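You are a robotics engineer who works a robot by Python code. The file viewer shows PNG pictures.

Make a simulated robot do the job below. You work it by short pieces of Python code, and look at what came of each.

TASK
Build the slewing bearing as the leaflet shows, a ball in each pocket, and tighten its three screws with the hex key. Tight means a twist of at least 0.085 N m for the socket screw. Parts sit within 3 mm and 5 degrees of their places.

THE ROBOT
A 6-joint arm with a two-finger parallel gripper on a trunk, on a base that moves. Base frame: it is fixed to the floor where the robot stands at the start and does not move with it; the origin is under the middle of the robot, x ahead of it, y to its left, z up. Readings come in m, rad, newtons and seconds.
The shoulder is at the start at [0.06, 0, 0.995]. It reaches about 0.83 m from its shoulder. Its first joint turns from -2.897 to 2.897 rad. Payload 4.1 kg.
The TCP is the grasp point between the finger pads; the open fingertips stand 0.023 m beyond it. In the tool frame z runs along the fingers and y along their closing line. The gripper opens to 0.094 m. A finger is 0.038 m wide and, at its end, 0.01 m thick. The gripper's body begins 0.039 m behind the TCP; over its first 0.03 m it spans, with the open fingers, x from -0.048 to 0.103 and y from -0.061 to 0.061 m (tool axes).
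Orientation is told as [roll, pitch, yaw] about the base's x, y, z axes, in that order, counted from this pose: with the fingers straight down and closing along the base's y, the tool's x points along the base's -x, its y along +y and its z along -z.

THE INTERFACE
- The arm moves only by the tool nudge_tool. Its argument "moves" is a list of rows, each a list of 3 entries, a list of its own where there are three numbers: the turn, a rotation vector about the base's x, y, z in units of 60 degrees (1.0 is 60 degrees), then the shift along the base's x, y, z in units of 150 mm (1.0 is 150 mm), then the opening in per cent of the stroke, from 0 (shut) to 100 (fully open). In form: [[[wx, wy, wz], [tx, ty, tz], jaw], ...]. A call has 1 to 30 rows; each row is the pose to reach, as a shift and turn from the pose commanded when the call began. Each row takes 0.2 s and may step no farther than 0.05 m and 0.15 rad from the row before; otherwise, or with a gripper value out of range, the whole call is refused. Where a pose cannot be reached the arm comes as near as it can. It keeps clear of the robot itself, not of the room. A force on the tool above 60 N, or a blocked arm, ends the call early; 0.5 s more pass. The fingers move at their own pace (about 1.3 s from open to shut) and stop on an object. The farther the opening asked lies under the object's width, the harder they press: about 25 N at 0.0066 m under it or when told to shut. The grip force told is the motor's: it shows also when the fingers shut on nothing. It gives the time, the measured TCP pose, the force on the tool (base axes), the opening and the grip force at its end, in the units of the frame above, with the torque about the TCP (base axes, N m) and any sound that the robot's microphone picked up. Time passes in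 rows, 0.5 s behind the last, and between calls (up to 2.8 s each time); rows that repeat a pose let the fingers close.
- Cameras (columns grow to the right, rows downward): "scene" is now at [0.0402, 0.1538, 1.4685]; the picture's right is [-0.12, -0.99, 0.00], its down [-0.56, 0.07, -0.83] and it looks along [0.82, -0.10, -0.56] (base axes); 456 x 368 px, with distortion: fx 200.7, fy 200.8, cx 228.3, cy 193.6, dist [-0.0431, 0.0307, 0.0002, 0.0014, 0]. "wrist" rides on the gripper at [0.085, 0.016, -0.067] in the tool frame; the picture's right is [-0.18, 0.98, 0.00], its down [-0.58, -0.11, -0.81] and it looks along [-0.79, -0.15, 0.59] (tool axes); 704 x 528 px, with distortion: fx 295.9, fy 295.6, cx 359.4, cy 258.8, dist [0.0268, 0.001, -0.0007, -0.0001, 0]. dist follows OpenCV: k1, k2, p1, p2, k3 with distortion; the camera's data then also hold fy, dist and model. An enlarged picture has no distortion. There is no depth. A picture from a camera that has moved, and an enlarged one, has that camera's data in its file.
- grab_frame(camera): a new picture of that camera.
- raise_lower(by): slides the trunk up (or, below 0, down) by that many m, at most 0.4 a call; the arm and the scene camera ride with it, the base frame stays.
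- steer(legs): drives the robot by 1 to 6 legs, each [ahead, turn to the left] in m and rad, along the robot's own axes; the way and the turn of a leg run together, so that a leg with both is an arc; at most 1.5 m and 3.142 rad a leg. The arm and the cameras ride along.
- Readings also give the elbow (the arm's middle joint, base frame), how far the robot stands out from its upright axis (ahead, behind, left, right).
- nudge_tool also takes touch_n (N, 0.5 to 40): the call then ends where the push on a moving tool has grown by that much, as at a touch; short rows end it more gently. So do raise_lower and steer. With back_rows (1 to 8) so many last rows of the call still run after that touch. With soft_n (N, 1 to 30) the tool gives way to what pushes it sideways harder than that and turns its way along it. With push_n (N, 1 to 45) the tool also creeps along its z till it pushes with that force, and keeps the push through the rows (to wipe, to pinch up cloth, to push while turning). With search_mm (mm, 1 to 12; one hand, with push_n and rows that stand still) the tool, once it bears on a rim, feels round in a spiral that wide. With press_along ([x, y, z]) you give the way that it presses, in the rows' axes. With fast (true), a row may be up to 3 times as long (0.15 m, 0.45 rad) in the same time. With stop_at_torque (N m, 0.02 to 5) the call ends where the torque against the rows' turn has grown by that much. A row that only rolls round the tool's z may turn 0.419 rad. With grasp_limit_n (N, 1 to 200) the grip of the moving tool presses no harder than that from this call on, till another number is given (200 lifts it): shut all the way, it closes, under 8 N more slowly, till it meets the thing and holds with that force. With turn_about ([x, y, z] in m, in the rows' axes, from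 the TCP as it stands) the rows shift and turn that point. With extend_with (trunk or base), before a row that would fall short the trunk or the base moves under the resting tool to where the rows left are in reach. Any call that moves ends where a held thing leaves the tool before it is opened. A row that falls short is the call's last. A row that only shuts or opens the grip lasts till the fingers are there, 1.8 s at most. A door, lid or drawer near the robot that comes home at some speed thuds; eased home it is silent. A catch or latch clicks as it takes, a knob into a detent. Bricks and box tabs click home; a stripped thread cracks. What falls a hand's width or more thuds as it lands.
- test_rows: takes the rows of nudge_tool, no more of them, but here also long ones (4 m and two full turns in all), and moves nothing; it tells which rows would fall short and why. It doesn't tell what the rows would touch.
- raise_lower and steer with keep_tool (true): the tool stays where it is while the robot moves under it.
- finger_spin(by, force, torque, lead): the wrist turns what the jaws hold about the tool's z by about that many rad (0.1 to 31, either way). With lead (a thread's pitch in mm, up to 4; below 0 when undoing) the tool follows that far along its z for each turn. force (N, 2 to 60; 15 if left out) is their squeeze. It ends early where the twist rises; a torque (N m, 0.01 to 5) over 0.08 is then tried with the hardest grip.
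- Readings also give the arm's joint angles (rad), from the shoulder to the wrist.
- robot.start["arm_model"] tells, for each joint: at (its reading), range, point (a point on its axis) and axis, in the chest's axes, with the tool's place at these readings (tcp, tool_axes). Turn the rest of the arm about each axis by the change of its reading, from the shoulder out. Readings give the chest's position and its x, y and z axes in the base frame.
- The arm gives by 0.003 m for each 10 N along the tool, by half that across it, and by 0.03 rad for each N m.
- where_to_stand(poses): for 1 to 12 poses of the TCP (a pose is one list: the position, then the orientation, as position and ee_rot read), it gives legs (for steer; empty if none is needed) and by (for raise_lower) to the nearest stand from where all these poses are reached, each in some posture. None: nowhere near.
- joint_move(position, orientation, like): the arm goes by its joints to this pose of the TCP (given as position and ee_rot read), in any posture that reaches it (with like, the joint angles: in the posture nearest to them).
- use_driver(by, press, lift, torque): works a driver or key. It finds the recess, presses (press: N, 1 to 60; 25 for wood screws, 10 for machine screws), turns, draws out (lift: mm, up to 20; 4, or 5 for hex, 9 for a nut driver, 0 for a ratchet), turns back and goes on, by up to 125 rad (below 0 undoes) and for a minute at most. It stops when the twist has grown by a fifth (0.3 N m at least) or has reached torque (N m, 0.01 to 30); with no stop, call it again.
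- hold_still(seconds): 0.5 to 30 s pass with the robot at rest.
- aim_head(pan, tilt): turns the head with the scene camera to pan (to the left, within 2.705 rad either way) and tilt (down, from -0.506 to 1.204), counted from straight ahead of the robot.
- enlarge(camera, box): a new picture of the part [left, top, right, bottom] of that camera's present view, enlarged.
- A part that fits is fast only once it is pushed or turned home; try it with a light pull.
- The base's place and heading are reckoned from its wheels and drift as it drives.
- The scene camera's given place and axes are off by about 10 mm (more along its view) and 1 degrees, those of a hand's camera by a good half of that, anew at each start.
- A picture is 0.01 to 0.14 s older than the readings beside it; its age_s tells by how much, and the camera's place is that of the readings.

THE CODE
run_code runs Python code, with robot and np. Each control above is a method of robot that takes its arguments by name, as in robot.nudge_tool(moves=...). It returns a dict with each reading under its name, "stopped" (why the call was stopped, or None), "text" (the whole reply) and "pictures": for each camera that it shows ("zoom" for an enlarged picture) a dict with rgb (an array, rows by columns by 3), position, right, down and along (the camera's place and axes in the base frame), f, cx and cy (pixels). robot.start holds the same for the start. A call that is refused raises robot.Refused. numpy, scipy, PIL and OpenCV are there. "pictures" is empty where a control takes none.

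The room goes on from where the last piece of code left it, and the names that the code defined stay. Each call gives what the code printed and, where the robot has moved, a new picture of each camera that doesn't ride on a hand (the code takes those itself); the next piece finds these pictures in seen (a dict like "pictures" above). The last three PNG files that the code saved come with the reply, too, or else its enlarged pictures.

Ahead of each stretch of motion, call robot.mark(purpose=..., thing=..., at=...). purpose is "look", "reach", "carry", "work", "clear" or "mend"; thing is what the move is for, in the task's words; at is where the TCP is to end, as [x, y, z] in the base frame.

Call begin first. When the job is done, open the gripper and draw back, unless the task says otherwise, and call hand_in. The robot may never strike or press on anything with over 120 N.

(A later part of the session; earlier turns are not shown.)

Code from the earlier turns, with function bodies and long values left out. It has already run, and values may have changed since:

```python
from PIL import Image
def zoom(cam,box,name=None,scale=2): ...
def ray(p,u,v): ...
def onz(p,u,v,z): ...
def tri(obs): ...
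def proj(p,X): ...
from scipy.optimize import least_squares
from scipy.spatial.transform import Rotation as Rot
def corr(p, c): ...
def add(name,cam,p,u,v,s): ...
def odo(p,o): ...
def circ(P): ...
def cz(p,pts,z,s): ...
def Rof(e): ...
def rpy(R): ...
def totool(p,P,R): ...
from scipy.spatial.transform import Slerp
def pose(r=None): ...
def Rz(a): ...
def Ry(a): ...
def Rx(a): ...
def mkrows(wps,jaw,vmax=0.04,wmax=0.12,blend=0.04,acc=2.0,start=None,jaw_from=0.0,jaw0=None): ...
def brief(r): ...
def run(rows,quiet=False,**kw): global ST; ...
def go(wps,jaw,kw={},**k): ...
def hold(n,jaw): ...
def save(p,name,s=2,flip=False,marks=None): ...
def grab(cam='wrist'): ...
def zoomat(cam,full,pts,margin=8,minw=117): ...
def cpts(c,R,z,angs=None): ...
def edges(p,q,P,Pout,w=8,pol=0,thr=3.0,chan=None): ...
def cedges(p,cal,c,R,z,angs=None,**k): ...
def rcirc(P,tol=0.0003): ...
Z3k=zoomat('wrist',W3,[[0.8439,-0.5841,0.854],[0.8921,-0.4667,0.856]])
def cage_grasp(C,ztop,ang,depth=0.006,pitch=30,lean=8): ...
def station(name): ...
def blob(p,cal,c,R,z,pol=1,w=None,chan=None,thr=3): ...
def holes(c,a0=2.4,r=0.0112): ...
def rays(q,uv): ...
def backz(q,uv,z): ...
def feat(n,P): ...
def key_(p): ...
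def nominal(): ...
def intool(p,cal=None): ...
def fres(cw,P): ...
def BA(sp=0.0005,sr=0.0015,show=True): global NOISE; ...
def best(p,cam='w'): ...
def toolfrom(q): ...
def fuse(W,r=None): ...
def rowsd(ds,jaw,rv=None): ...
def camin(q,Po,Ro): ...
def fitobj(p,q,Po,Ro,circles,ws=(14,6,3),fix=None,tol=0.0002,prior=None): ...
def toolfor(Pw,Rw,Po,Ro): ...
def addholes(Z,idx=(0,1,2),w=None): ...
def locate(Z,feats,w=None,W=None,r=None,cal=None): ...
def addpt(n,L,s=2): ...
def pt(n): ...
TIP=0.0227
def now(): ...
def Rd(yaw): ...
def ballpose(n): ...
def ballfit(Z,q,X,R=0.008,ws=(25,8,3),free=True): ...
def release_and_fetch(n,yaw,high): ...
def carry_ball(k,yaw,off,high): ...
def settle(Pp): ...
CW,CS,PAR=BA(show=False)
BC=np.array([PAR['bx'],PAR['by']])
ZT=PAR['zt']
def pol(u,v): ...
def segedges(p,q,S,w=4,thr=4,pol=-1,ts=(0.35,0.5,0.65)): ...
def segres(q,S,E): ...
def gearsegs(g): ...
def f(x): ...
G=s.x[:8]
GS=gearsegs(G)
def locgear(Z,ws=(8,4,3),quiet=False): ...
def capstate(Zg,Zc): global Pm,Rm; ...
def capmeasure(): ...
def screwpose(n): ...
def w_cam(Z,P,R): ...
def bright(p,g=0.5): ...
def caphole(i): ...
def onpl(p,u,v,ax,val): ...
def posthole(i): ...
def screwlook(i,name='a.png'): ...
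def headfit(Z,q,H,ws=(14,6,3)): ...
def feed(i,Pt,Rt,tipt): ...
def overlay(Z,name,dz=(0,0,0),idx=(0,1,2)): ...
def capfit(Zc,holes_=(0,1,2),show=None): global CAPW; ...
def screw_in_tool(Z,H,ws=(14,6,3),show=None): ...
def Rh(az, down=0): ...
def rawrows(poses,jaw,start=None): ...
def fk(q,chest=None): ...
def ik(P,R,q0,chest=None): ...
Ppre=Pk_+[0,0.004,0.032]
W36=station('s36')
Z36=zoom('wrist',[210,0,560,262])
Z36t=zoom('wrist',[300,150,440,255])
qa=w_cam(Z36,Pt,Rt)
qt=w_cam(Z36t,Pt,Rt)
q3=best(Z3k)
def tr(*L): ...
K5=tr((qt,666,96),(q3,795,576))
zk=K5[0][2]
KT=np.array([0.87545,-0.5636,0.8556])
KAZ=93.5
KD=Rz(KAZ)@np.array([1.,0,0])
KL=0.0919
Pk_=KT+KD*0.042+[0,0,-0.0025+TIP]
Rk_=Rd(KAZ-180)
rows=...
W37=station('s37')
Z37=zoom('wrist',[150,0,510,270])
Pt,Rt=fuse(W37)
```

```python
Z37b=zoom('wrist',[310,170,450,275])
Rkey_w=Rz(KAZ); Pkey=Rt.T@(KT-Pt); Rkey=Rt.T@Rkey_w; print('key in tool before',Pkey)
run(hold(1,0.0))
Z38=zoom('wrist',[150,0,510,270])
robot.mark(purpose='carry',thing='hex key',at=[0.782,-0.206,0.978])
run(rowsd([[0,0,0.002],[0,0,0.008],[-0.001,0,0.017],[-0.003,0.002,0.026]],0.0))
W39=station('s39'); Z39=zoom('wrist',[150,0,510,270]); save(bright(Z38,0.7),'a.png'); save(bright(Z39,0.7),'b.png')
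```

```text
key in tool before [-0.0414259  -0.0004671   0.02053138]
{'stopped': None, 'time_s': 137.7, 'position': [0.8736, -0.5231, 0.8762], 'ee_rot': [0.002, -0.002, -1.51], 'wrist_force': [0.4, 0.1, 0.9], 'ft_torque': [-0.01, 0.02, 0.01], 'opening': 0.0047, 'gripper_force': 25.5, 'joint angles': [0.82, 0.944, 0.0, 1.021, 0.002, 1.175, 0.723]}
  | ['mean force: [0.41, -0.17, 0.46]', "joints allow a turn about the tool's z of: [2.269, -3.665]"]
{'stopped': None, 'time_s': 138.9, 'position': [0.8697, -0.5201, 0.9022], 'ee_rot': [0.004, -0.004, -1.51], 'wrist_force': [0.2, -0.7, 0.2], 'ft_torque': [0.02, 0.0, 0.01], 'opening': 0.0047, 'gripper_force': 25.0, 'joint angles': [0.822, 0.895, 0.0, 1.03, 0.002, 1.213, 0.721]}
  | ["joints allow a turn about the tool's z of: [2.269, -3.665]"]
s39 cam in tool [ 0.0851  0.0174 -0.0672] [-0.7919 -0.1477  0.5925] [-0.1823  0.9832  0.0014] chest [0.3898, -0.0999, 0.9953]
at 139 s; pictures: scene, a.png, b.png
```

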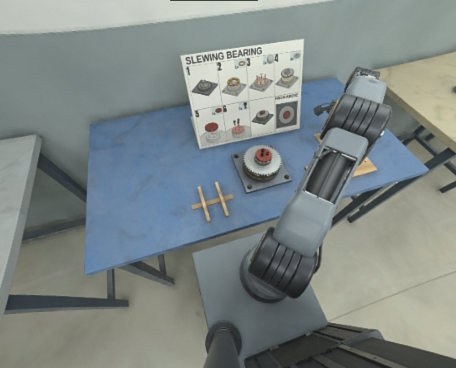

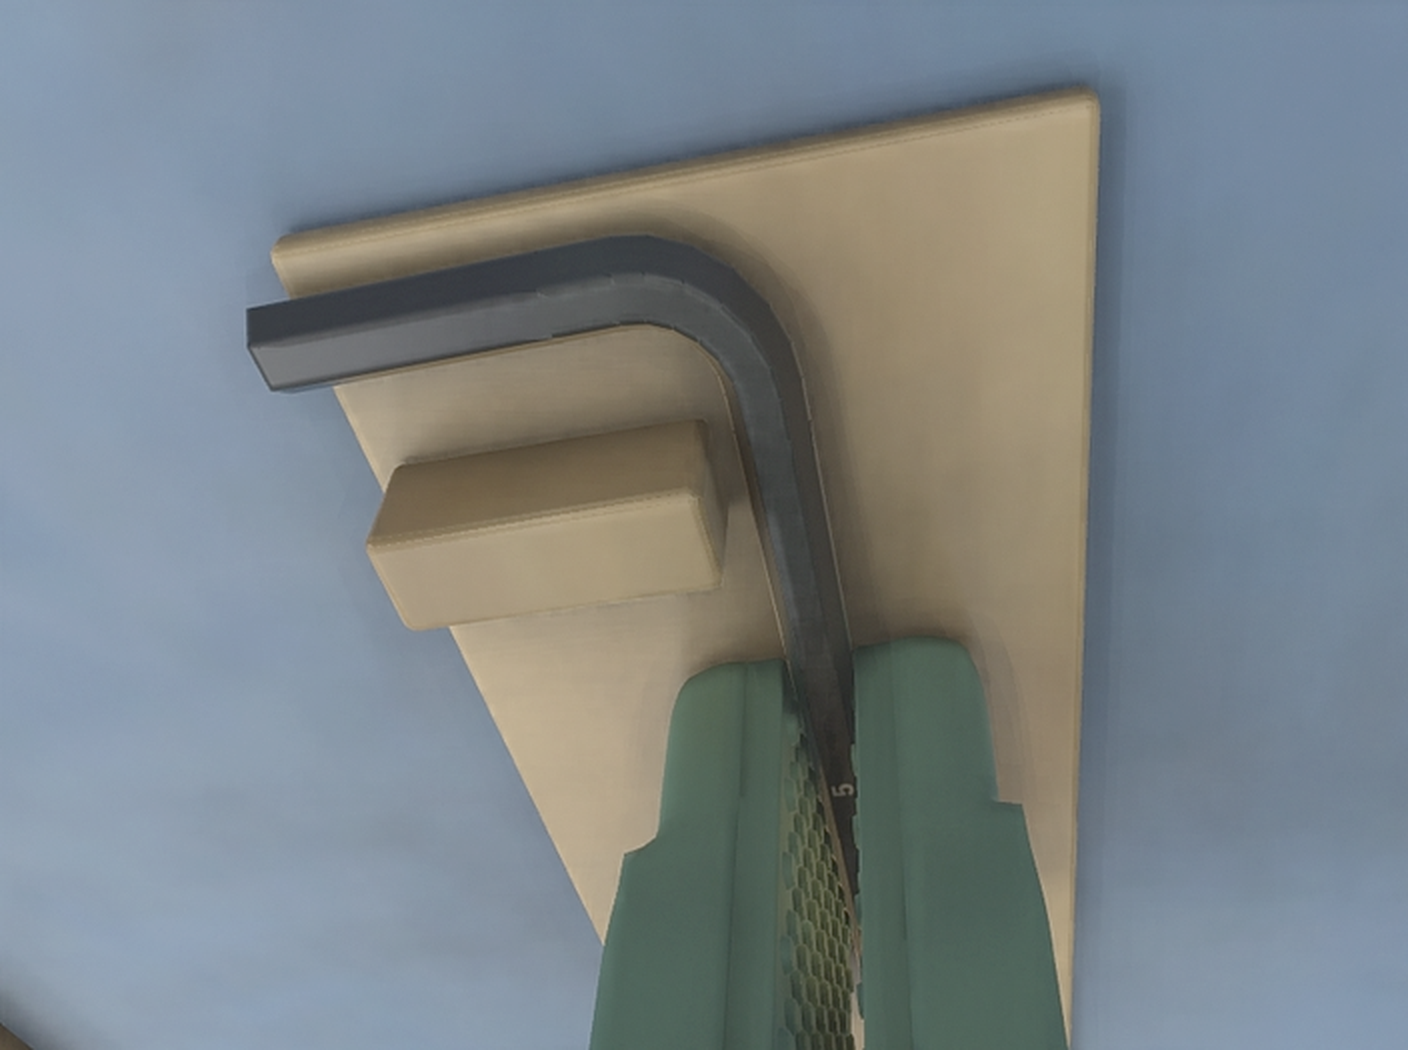

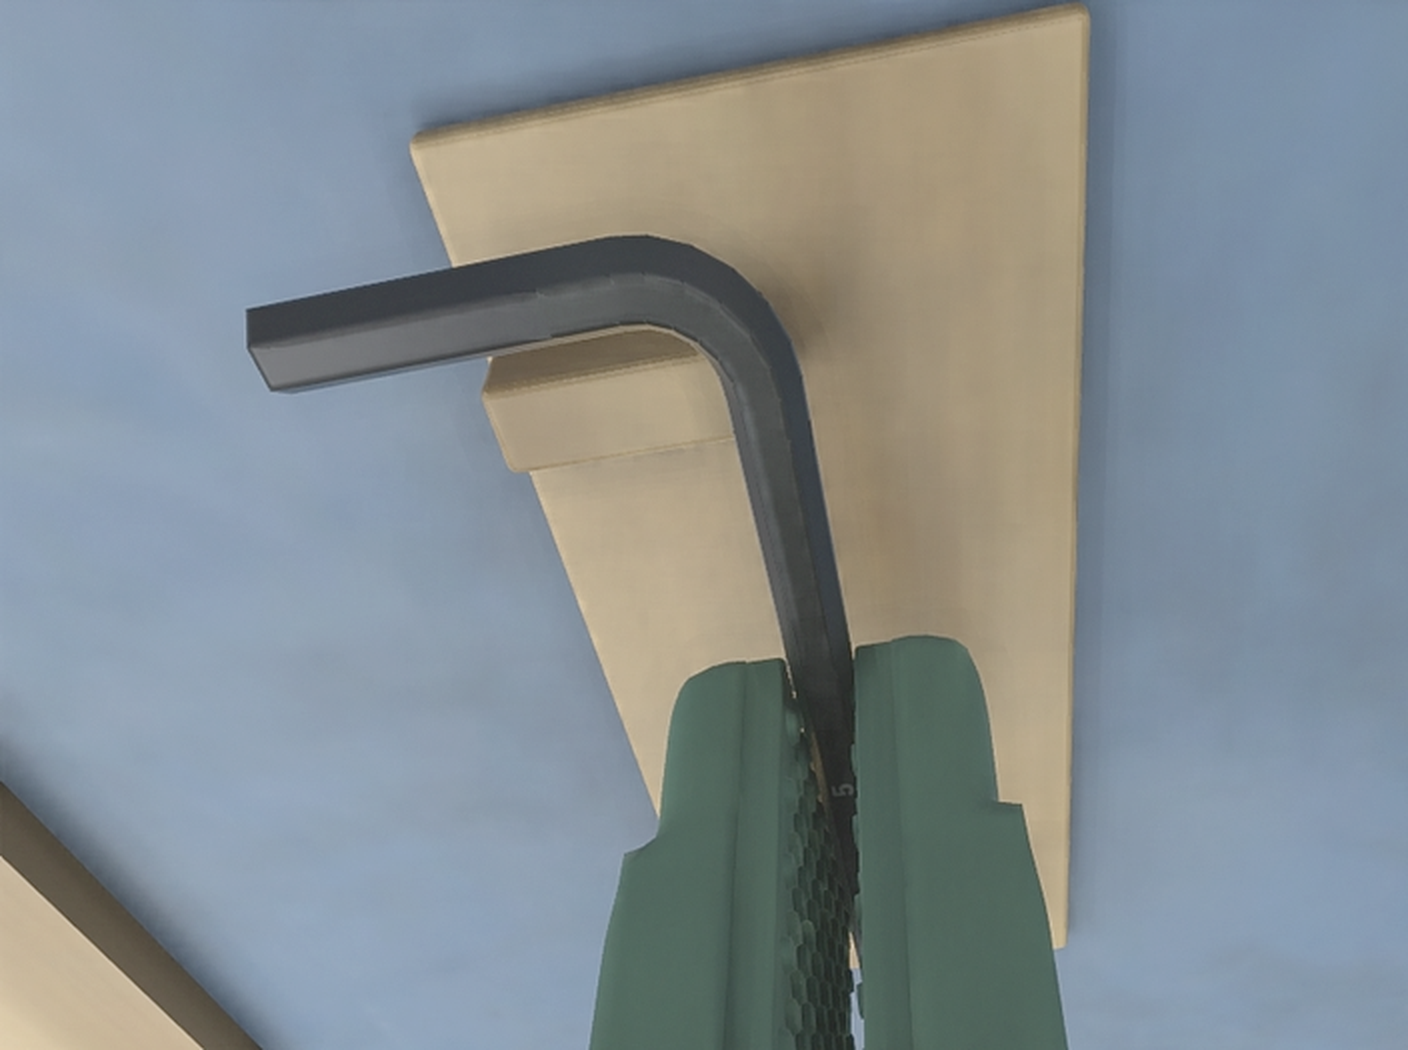

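```python
def keypts(Z,L,P0,R0_,prior,q=None):
    q=q or intool(Z)
    def f(x):
        R=R0_@Rot.from_rotvec(x[3:]).as_matrix(); r=[proj(q,P0+x[:3]+R@np.array(X))-((np.array(uv)+.5)/2-.5) for X,uv in L]
        return np.r_[np.concatenate(r)/0.7,x/np.array(prior)]
    s=least_squares(f,np.zeros(6),x_scale=[1e-3]*3+[1e-2]*3); print('res',s.fun[:-6].round(1)); return P0+s.x[:3],R0_@Rot.from_rotvec(s.x[3:]).as_matrix()
T=intool(Z37); SY=0.0331
print('before: five',onpl(T,833/2,792/2,2,0.018),'sA',onpl(T,257/2,396/2,2,0.018),'sB',onpl(T,235/2,355/2,2,0.018))
T=intool(Z39); print('held: five',onpl(T,843/2,790/2,2,0.018),'sA',onpl(T,272/2,390/2,2,0.018),'sB',onpl(T,250/2,348/2,2,0.018))
L=[((0.0472,0,0.0025),(843,790)),((KL-0.00144,SY,0.0025),(272,390)),((KL+0.00144,SY,0.0025),(250,348)),((KL+0.00289,SY,0),(247,309))]
Pkey,Rkey=keypts(Z39,L,np.array([-0.0414,0,0.0204]),np.array([[1.,0,0],[0,-1,0],[0,0,-1]]),[.003,.0002,.0005,.02,.004,.003]); print(Pkey,Rot.from_matrix(Rkey@np.diag([1,-1,-1.])).as_rotvec())
```

```text
before: five [ 0.00579048 -0.00094191  0.018     ] sA [ 0.04935236 -0.03386071  0.018     ] sB [ 0.05210704 -0.03379417  0.018     ]
held: five [5.87907965e-03 2.86427678e-05 1.80000000e-02] sA [ 0.04954588 -0.0326203   0.018     ] sB [ 0.05234291 -0.03255183  0.018     ]
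res [ 0.2 -0.3  0.1  0.6 -0.9  0.1  0.7 -0.5]
[-4.12529909e-02  6.78029450e-06  2.04822907e-02] [-0.01739148 -0.00144679  0.00107912]
at 139 s; pictures: none, as the robot has not moved
```

```python
Pt,Rt=fuse(W39)
HT=ZT+0.019
def keyworld(az): # long leg up, short leg towards az
    y=Rz(az)@np.array([1.,0,0]); x=np.array([0,0,1.]); return np.c_[x,y,np.cross(x,y)]
Rkey0=np.diag([1,-1,-1.])@Rot.from_rotvec([-0.008,0,0]).as_matrix()
Pp,Rp=toolfor(np.r_[posthole(0)[:2],HT+0.005],keyworld(123.7),Pkey,Rkey0); print(Pp,Rp.round(3))
sl=Slerp([0,1],Rot.from_matrix([Rt,Rp]))
wps=[(Pt+[-0.03,0.03,0.06],sl(0.2).as_matrix()),(Pp+[0,-0.01,0.028],sl(0.95).as_matrix()),(Pp,Rp)]
rows=mkrows(wps,0.0,blend=0.02,start=(Pt,Rt)); rows+=[rows[-1]]; print(len(rows),robot.test_rows(moves=rows)['text'])
def trace(rows,P0,R0_,pts):
    for r_ in rows[::2]:
        P=P0+np.array(r_[1])*0.15; R=Rot.from_rotvec(np.array(r_[0])*np.pi/3).as_matrix()@R0_; print([(P+R@np.array(x)).round(3).tolist() for x in pts])
trace(rows,Pt,Rt,[Pkey,[0.11,0,-0.06],[-0.048,0,-0.05],[0,0,-0.177]])
```

```text
[ 0.78251724 -0.20631548  0.98595306] [[ 0.     0.561  0.827]
 [ 0.    -0.827  0.561]
 [ 1.     0.     0.   ]]
19 every row is in reach
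[[0.87, -0.557, 0.887], [0.861, -0.408, 0.972], [0.869, -0.566, 0.957], [0.864, -0.522, 1.086]]
[[0.853, -0.538, 0.913], [0.849, -0.403, 1.018], [0.845, -0.557, 0.98], [0.834, -0.532, 1.113]]
[[0.837, -0.503, 0.932], [0.835, -0.389, 1.061], [0.821, -0.533, 0.994], [0.799, -0.53, 1.128]]
[[0.828, -0.451, 0.936], [0.824, -0.362, 1.082], [0.803, -0.489, 0.99], [0.768, -0.508, 1.12]]
[[0.819, -0.398, 0.94], [0.809, -0.337, 1.1], [0.786, -0.442, 0.984], [0.738, -0.48, 1.105]]
[[0.812, -0.345, 0.947], [0.792, -0.312, 1.114], [0.771, -0.392, 0.979], [0.707, -0.446, 1.086]]
[[0.806, -0.291, 0.955], [0.773, -0.287, 1.123], [0.758, -0.339, 0.974], [0.679, -0.404, 1.064]]
[[0.801, -0.239, 0.965], [0.752, -0.261, 1.127], [0.747, -0.284, 0.971], [0.654, -0.354, 1.041]]
[[0.799, -0.2, 0.956], [0.735, -0.242, 1.109], [0.741, -0.241, 0.951], [0.638, -0.312, 1.003]]
[[0.799, -0.195, 0.945], [0.733, -0.24, 1.096], [0.741, -0.234, 0.938], [0.636, -0.306, 0.986]]
at 139 s; pictures: scene
```

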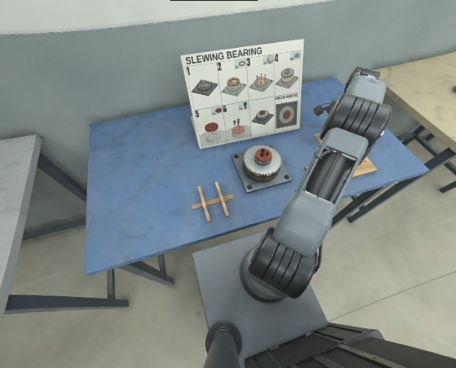

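```python
robot.mark(purpose='carry',thing='hex key',at=list(Pp))
run(rows)
W40=station('s40'); Zg=zoomat('wrist',W40,cpts(BC,0.066,G[2])); save(W40,'a.png'); save(bright(Zg,0.8),'b.png')
S40=grab('scene'); Z40s=zoomat('scene',S40,[np.r_[BC,0.92],np.r_[BC,0.98]]); save(Z40s,'c.png',3)
print(fuse(W40)[0]-Pp)
```

```text
{'stopped': None, 'time_s': 143.0, 'position': [0.781, -0.2059, 0.9848], 'ee_rot': [1.491, 1.568, -1.054], 'wrist_force': [1.4, 1.1, -0.3], 'ft_torque': [0.0, 0.05, -0.01], 'opening': 0.0047, 'gripper_force': 24.8, 'joint angles': [0.876, 0.279, 0.0, 2.487, 1.693, 1.522, 0.368]}
  | ["joints allow a turn about the tool's z of: [2.618, -3.316]"]
s40 cam in tool [ 0.0849  0.0153 -0.0667] [-0.7935 -0.1464  0.5907] [-0.1822  0.9833 -0.0012] chest [0.3899, -0.1, 0.9953]
[-0.00163502  0.00047317 -0.00108948]
at 143 s; pictures: scene, a.png, b.png, c.png
```

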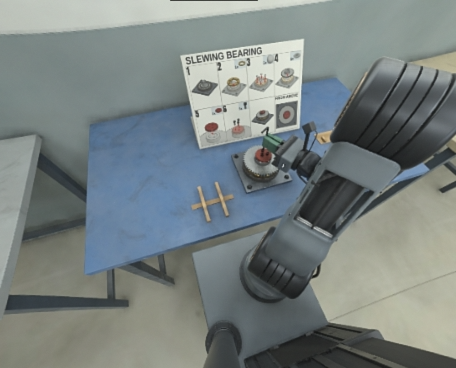

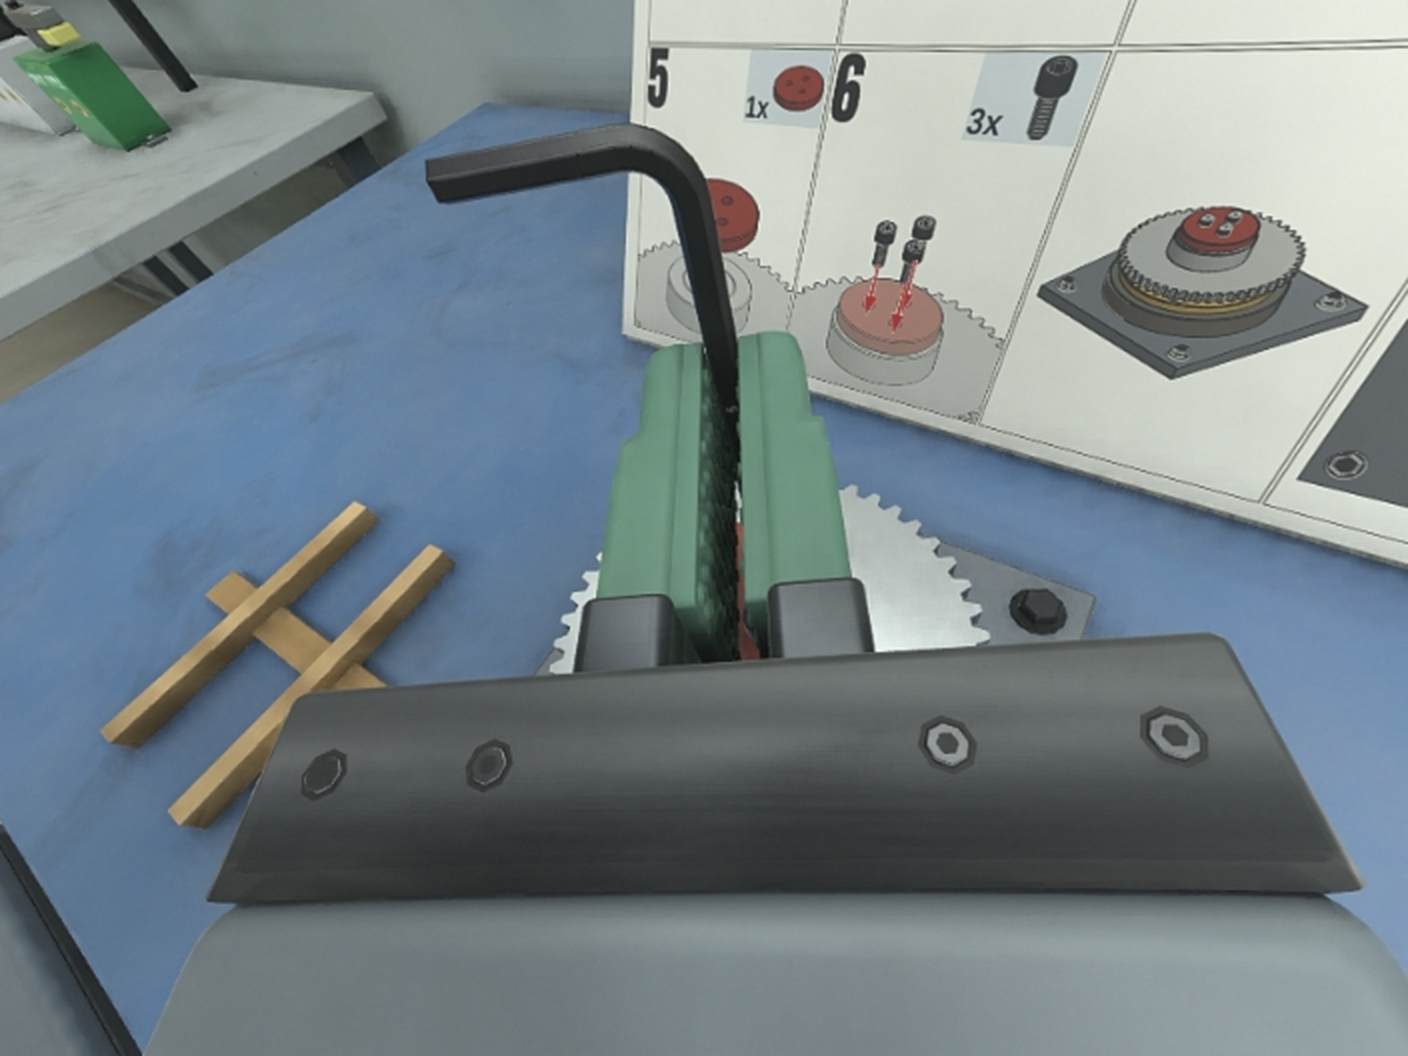

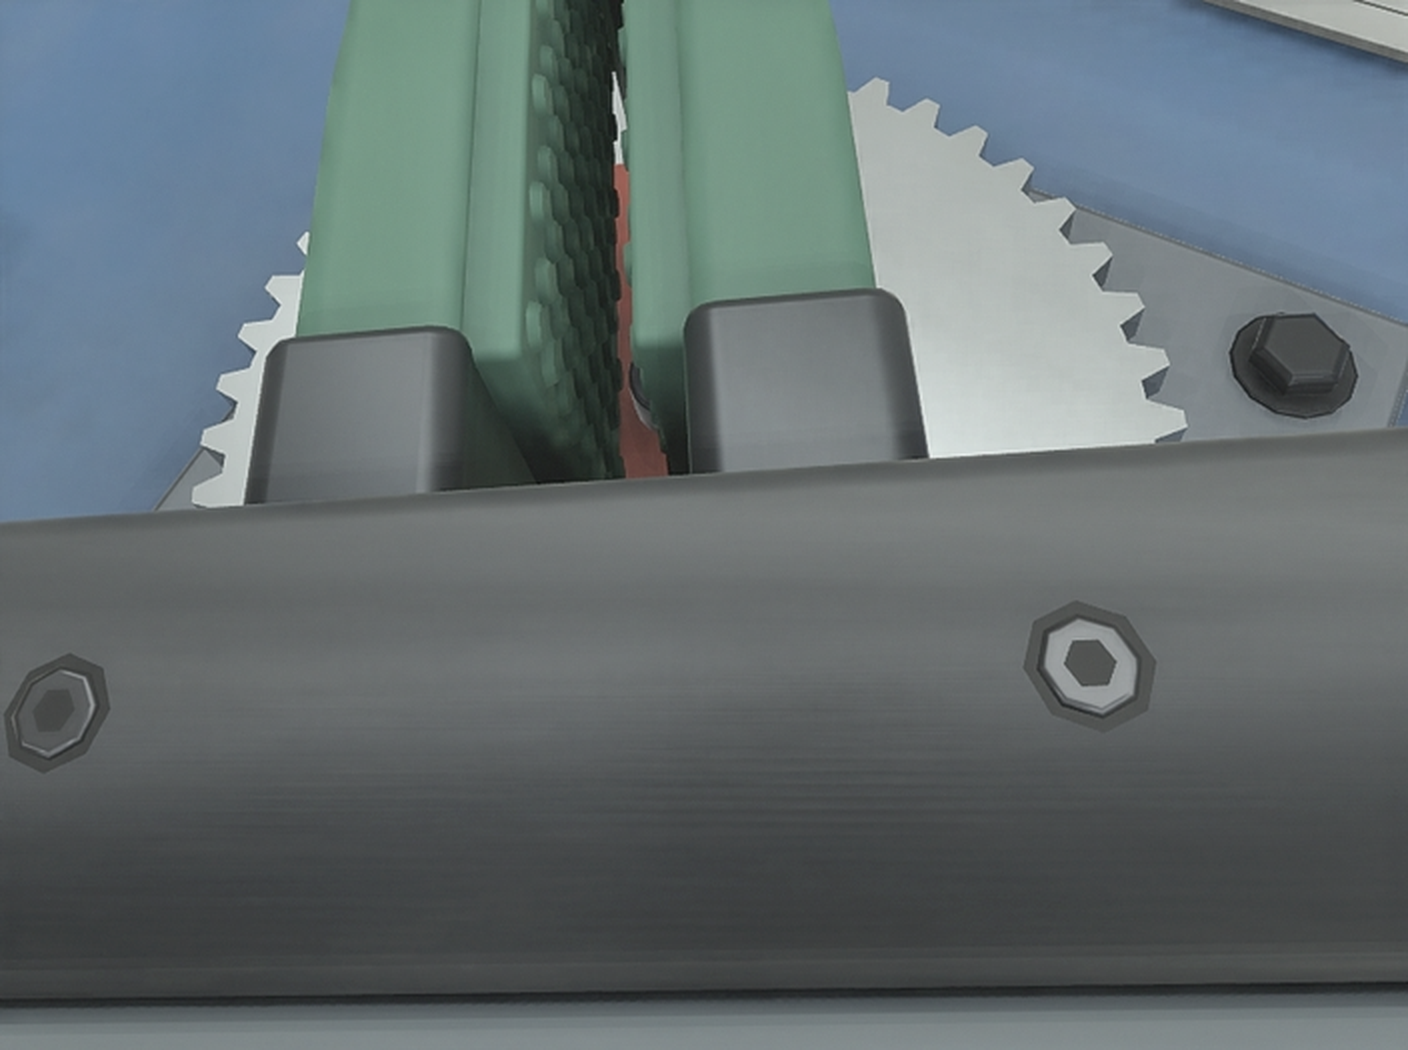

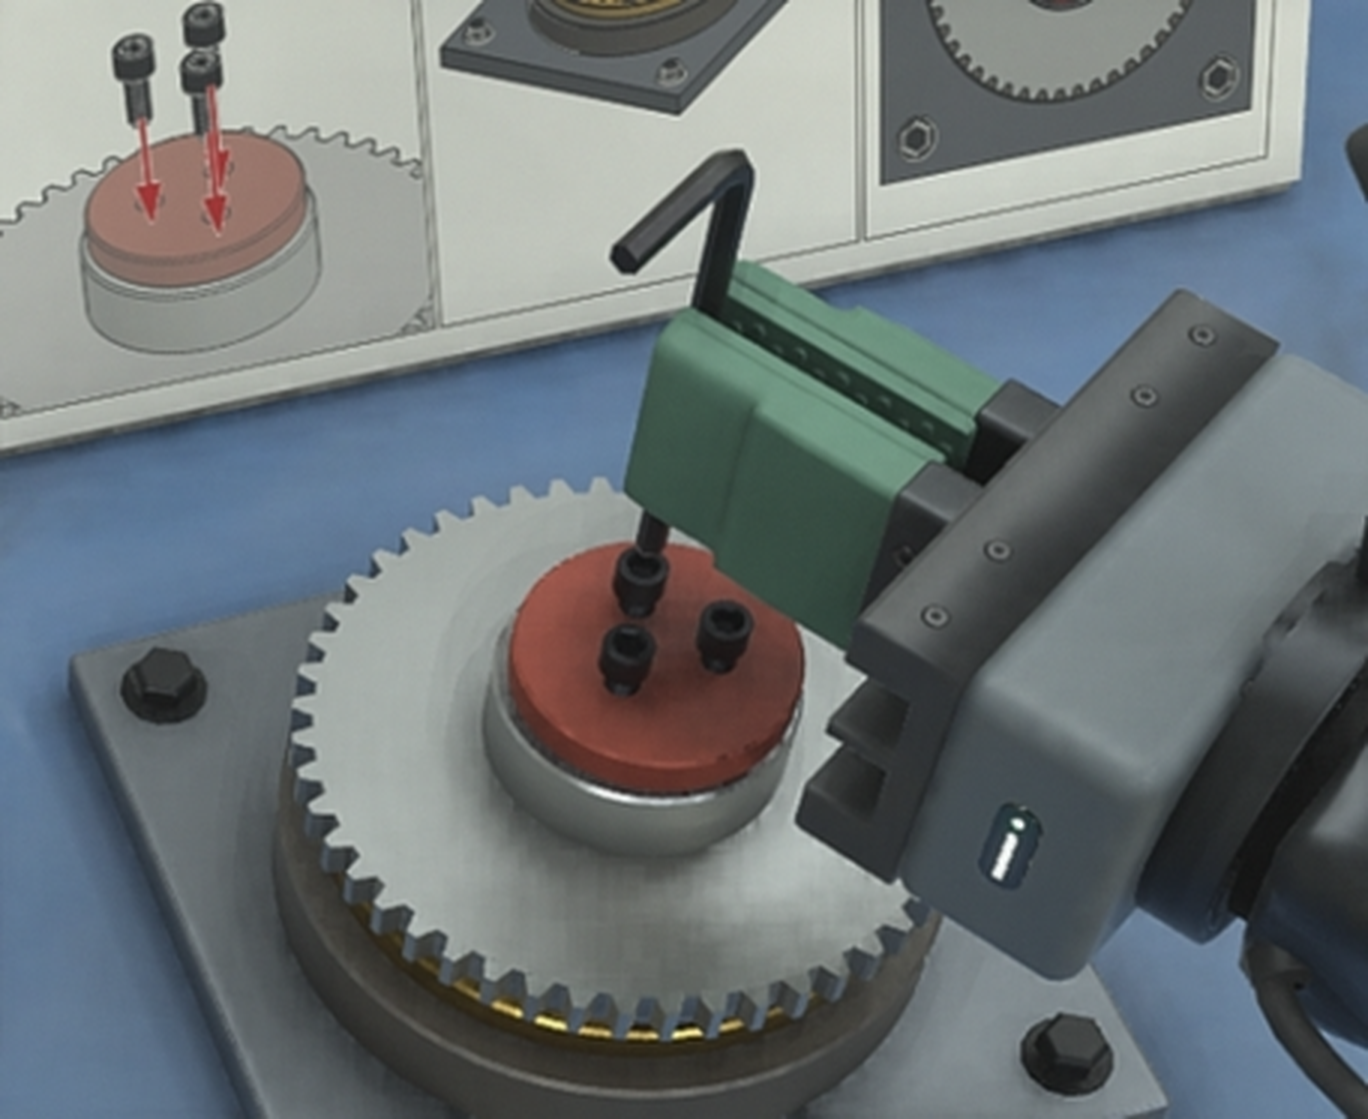

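```python
Zg=zoom('wrist',[260,225,510,350]); Pt,Rt=locgear(Zg,ws=(10,5,3))
Z40=zoom('wrist',[150,0,510,270]); save(bright(Z40,0.7),'a.png',marks=[proj(intool(Z40),Pkey+Rkey@np.array(X)) for X,uv in L])
tip=Pt+Rt@Pkey; print('tip - socket mm',((tip-np.r_[posthole(0)[:2],HT])*1000).round(2),'key axis',Rt@Rkey[:,0],'short az',np.degrees(np.arctan2(*(Rt@Rkey[:,1])[1::-1])), 'fused tip',((fuse(W40)[0]+fuse(W40)[1]@Pkey-np.r_[posthole(0)[:2],HT])*1000).round(2))
def locscene(Z):
    n=np.zeros(6)
    for w in (5,3):
        E=segedges(Z,corr(Z,CS+n),GS,w=w,thr=3)
        s=least_squares(lambda x:np.r_[segres(corr(Z,CS+x),GS,E)/0.3,x[:3]/0.002,x[3:]/0.001],n,loss='cauchy',f_scale=1.5,x_scale=1e-3); n=s.x
    return corr(Z,CS+n)
qs=locscene(Z40s)
def hexring(P,R,X): return [P+R@np.array([X,0.002887*np.cos(a),0.002887*np.sin(a)]) for a in np.radians(np.arange(0,360,60))]
mk=[proj(qs,X) for X in hexring(tip,Rt@Rkey,0)+hexring(tip,Rt@Rkey,0.07)]+[(*proj(qs,X),(0,255,0)) for i in range(3) for X in cpts(posthole(i),0.0048,HT,np.arange(0,360,45))]
im=bright(Z40s,0.6); save(im,'b.png',9,marks=mk); I=Image.open('b.png').crop((1500,1300,2500,2200)); I.save('b.png')
```

```text
gear edges 175 inliers 172 [-0.0001  0.0013 -0.0001  0.0013 -0.0011  0.    ]
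tip - socket mm [-0.04 -0.48  4.31] key axis [-5.01660129e-04  5.77393535e-03  9.99983205e-01] short az 123.13192184183411 fused tip [-1.57  0.33  3.9 ]
at 143 s; pictures: a.png, b.png
```

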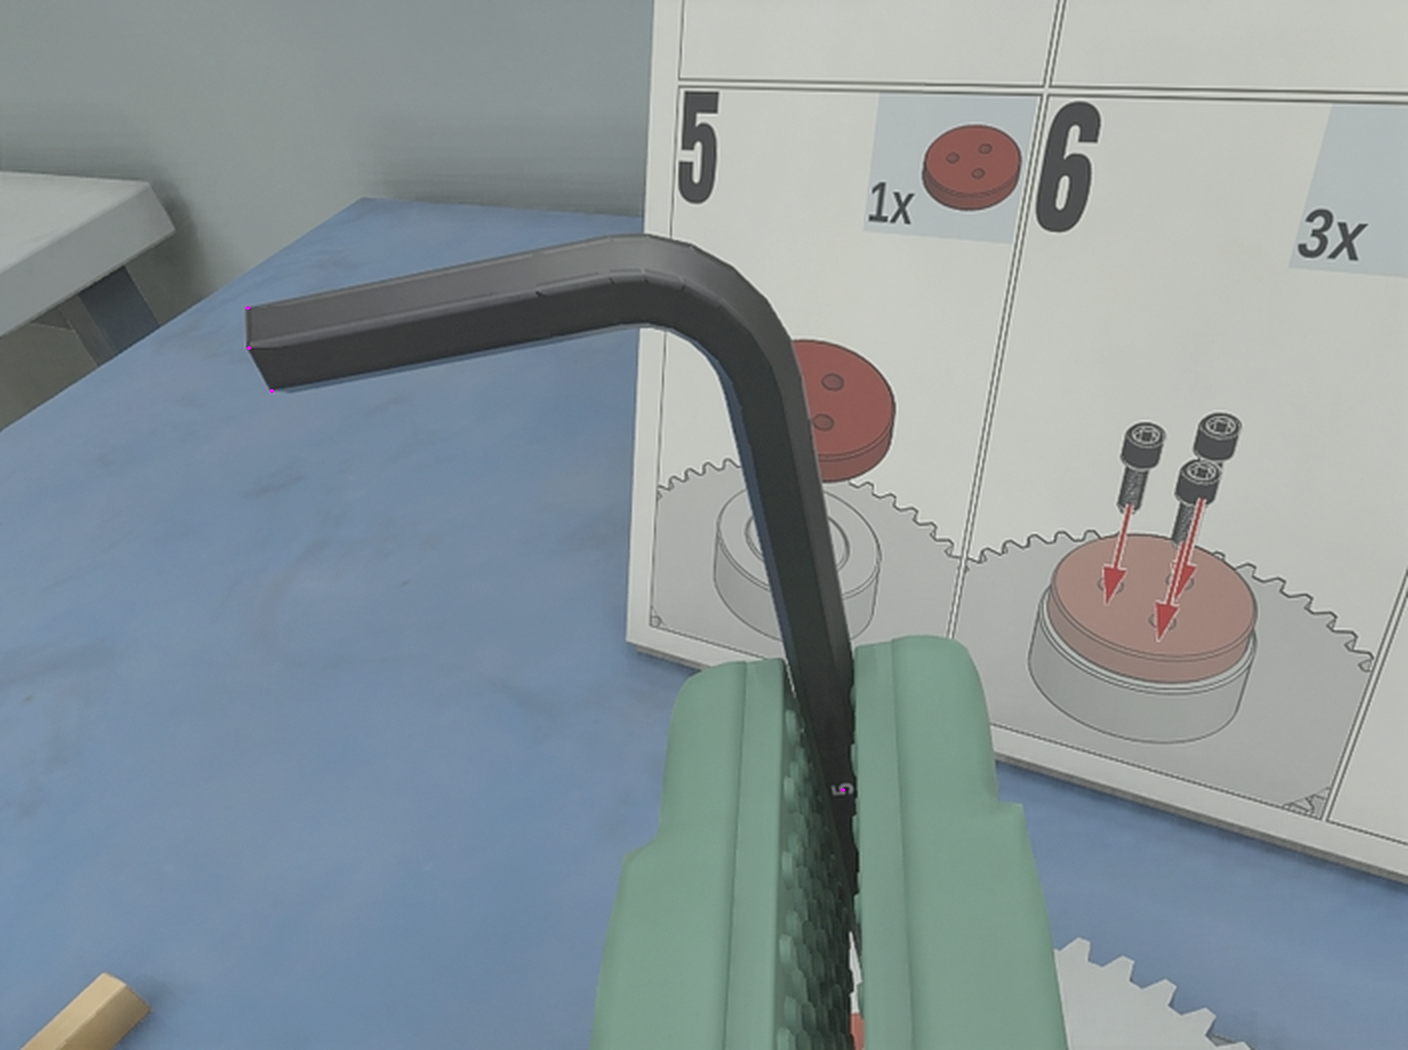

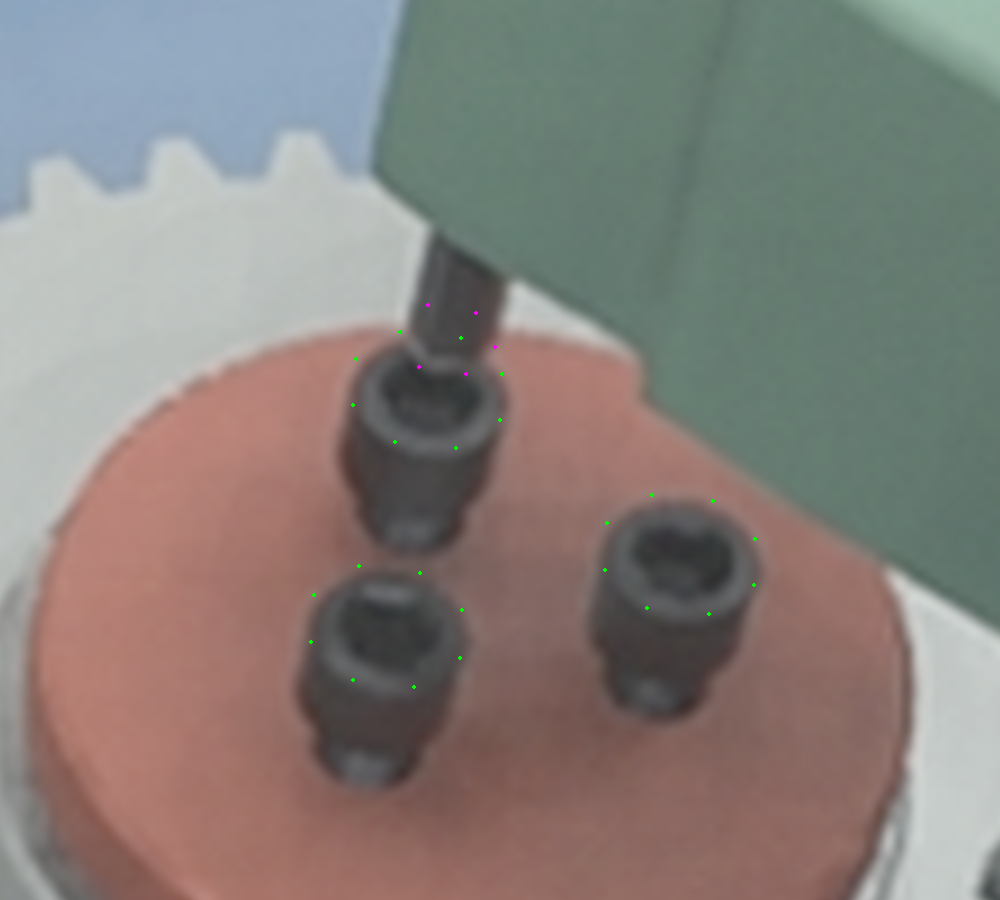

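```python
d=np.array([-0.0001,0.0005,0])
run(rowsd([d+[0,0,-h] for h in(0.0012,0.0025,0.0035,0.0043,0.005,0.0058,0.0066,0.0074,0.0082,0.009)],0.0),touch_n=4)
def hlook():
    Zg=zoom('wrist',[260,225,510,350]); Pt,Rt=locgear(Zg,ws=(10,5,3))
    tip=Pt+Rt@Pkey; print('tip - socket mm',((tip-np.r_[posthole(0)[:2],HT])*1000).round(2),'key axis',(Rt@Rkey[:,0]).round(4),'short az',np.degrees(np.arctan2(*(Rt@Rkey[:,1])[1::-1])).round(1))
    Z=zoom('wrist',[150,0,510,270]); save(bright(Z,0.7),'a.png',1,marks=[proj(intool(Z),Pkey+Rkey@np.array(X)) for X,uv in L])
    S=grab('scene'); Zs=zoomat('scene',S,[np.r_[BC,0.92],np.r_[BC,0.98]]); save(bright(Zs,0.6),'b.png',6); I=Image.open('b.png').crop((900,200,1900,1700)); I.save('b.png')
    return Pt,Rt
Pt,Rt=hlook()
```

```text
{'stopped': None, 'time_s': 145.2, 'position': [0.7817, -0.2051, 0.9761], 'ee_rot': [1.598, 1.565, -0.951], 'wrist_force': [0.4, 0.1, 1.7], 'ft_torque': [0.02, -0.02, -0.02], 'opening': 0.0047, 'gripper_force': 24.5, 'joint angles': [0.874, 0.309, 0.0, 2.487, 1.696, 1.525, 0.337]}
  | ["joints allow a turn about the tool's z of: [2.618, -3.316]"]
gear edges 191 inliers 187 [-0.0004  0.001   0.0004 -0.0006 -0.0019 -0.0002]
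tip - socket mm [-0.08  0.04 -4.  ] key axis [-0.001   0.0045  1.    ] short az 123.2
at 145 s; pictures: scene, a.png, b.png
```

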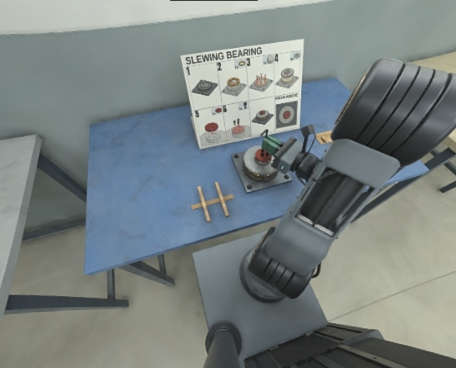

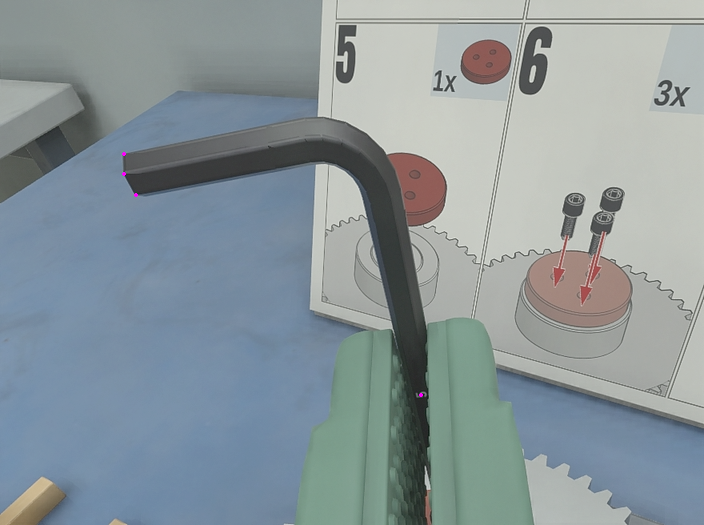

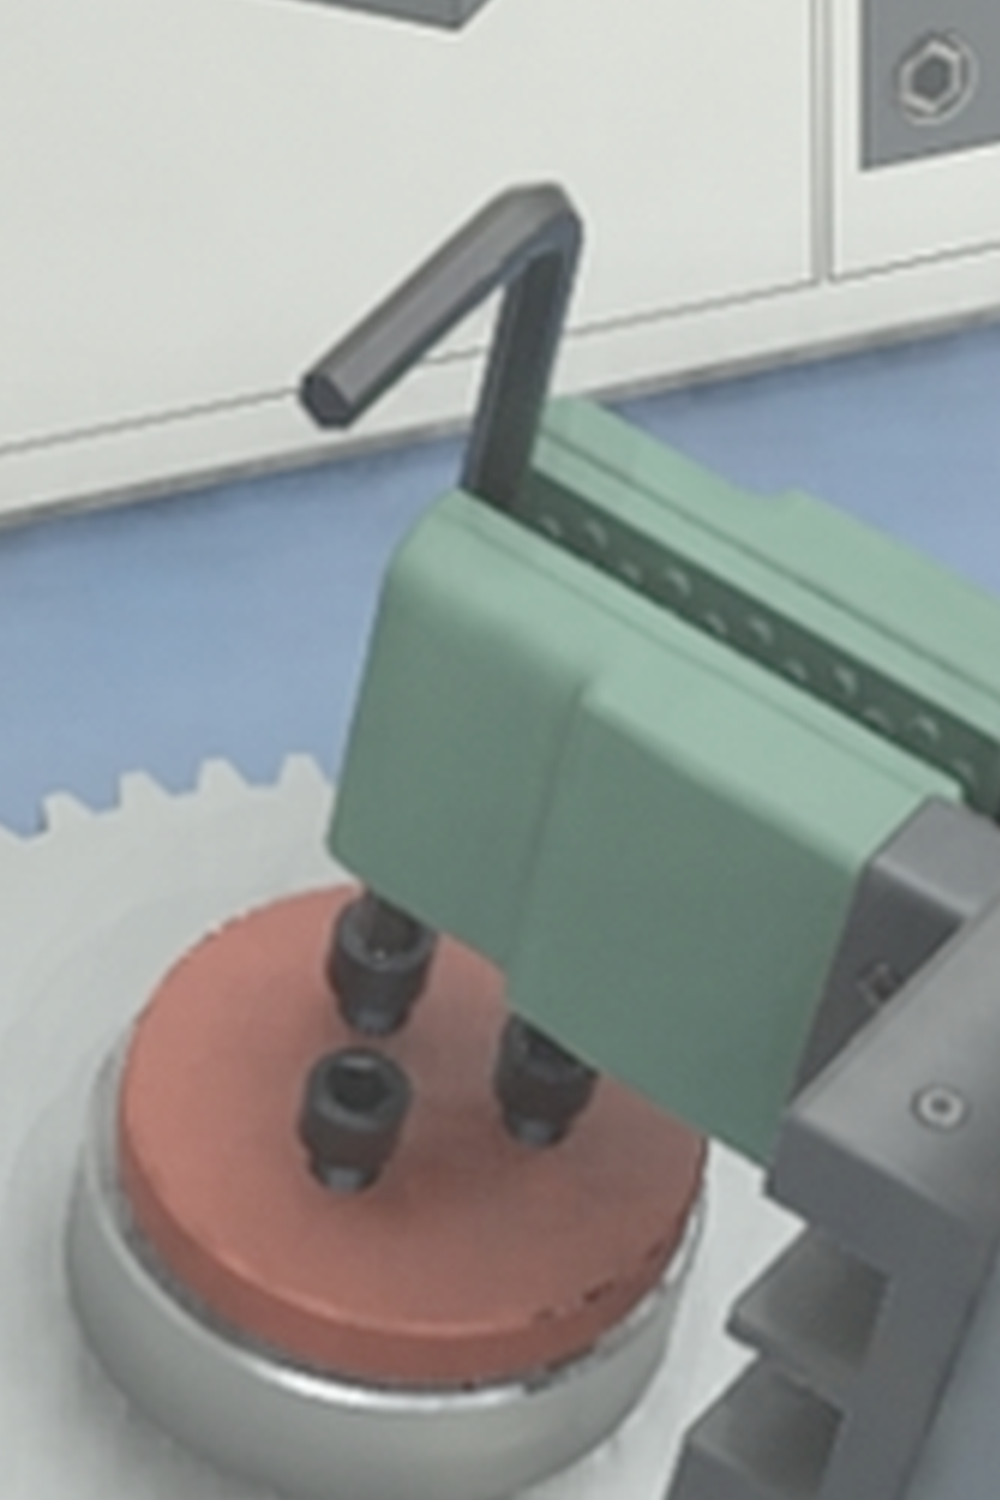

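```python
robot.mark(purpose='clear',thing='hex key',at=list(Pt))
run(hold(2,0.011))
Pt,Rt=hlook()
```

```text
{'stopped': None, 'time_s': 146.0, 'position': [0.7809, -0.207, 0.9763], 'ee_rot': [1.579, 1.564, -0.968], 'wrist_force': [0.7, -0.1, 0.1], 'ft_torque': [0.01, 0.0, -0.02], 'opening': 0.0107, 'gripper_force': 0.1, 'joint angles': [0.874, 0.314, 0.0, 2.487, 1.696, 1.527, 0.333]}
  | ['mean force: [0.36, 0.11, 0.82]', "joints allow a turn about the tool's z of: [2.618, -3.316]"]
gear edges 168 inliers 158 [-0.0009  0.0009 -0.0014 -0.0004 -0.0005 -0.0004]
tip - socket mm [-0.11  0.1  -5.19] key axis [-8.0e-04  4.9e-03  1.0e+00] short az 123.2
at 146 s; pictures: scene, a.png, b.png
```

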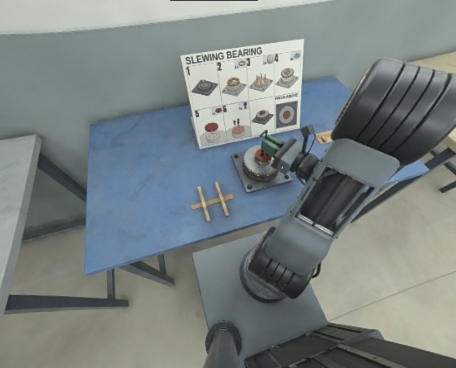

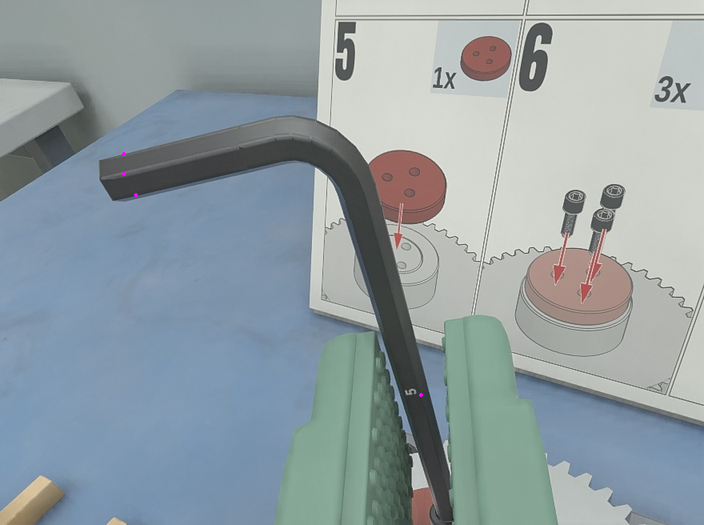

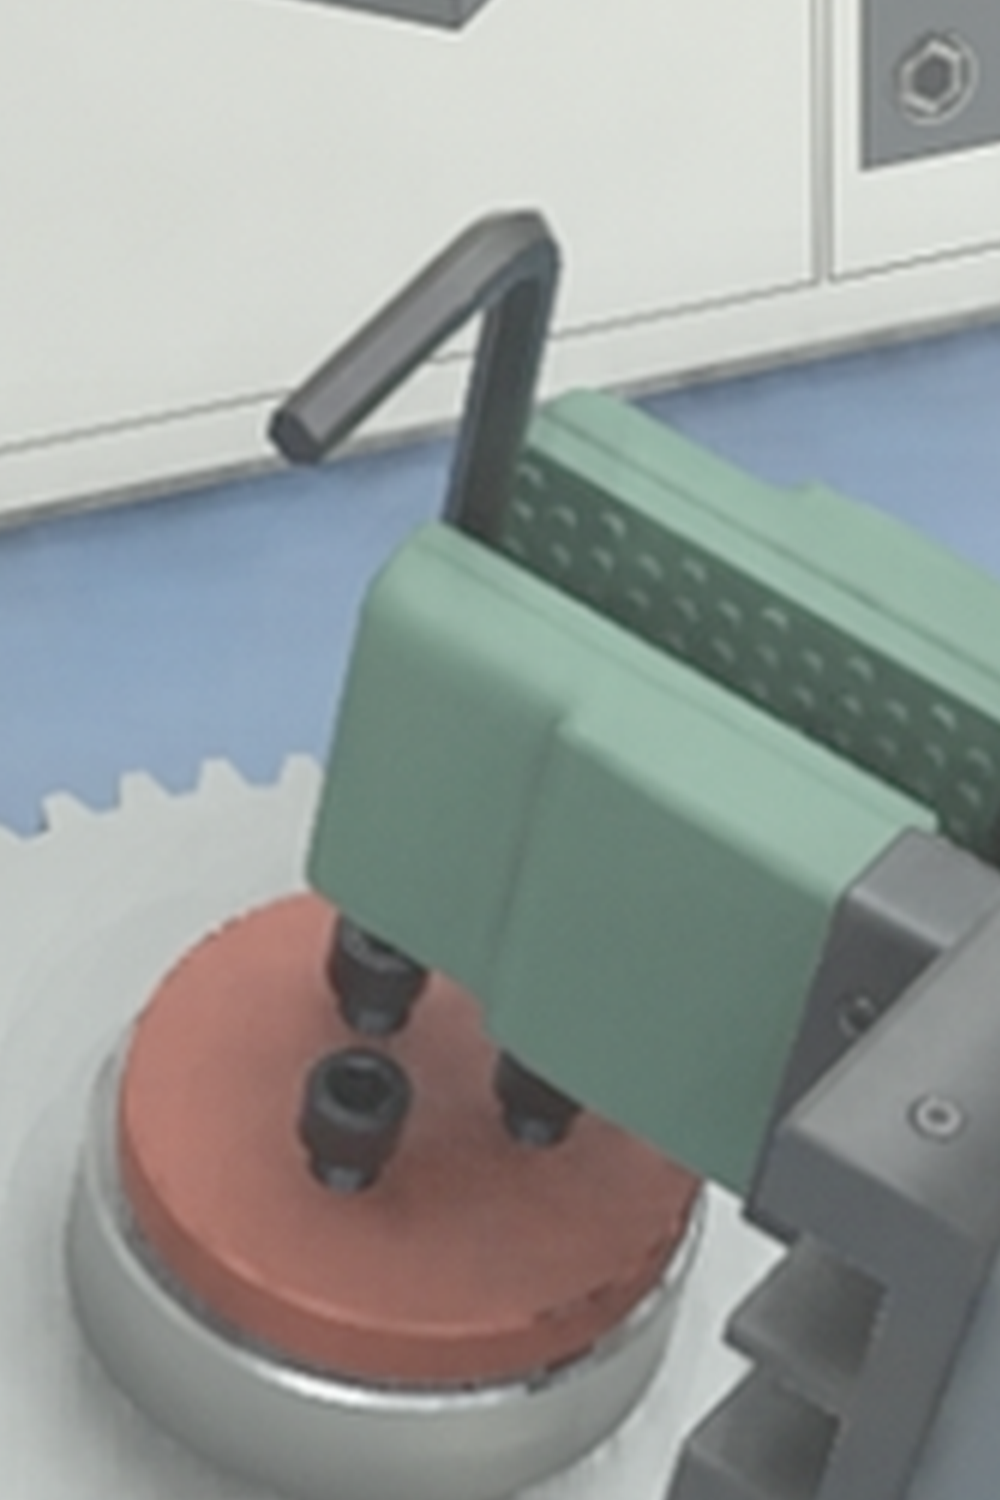

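```python
run(hold(2,0.018))
Pt,Rt=hlook(); Z41=zoom('wrist',[150,30,510,300]); save(bright(Z41,0.7),'a.png')
```

```text
{'stopped': None, 'time_s': 147.2, 'position': [0.7809, -0.207, 0.9762], 'ee_rot': [1.57, 1.566, -0.975], 'wrist_force': [0.0, 1.0, 0.2], 'ft_torque': [-0.01, 0.0, -0.01], 'opening': 0.0176, 'gripper_force': 0.0, 'joint angles': [0.874, 0.314, 0.0, 2.487, 1.696, 1.527, 0.333]}
  | ['mean force: [-0.03, -0.01, 0.25]', "joints allow a turn about the tool's z of: [2.618, -3.316]"]
gear edges 126 inliers 114 [ 0.0036 -0.0001 -0.0036 -0.0001  0.0004 -0.0003]
tip - socket mm [-0.19 -0.   -5.53] key axis [-0.0051  0.0028  1.    ] short az 123.3
at 147 s; pictures: scene, b.png, a.png
```

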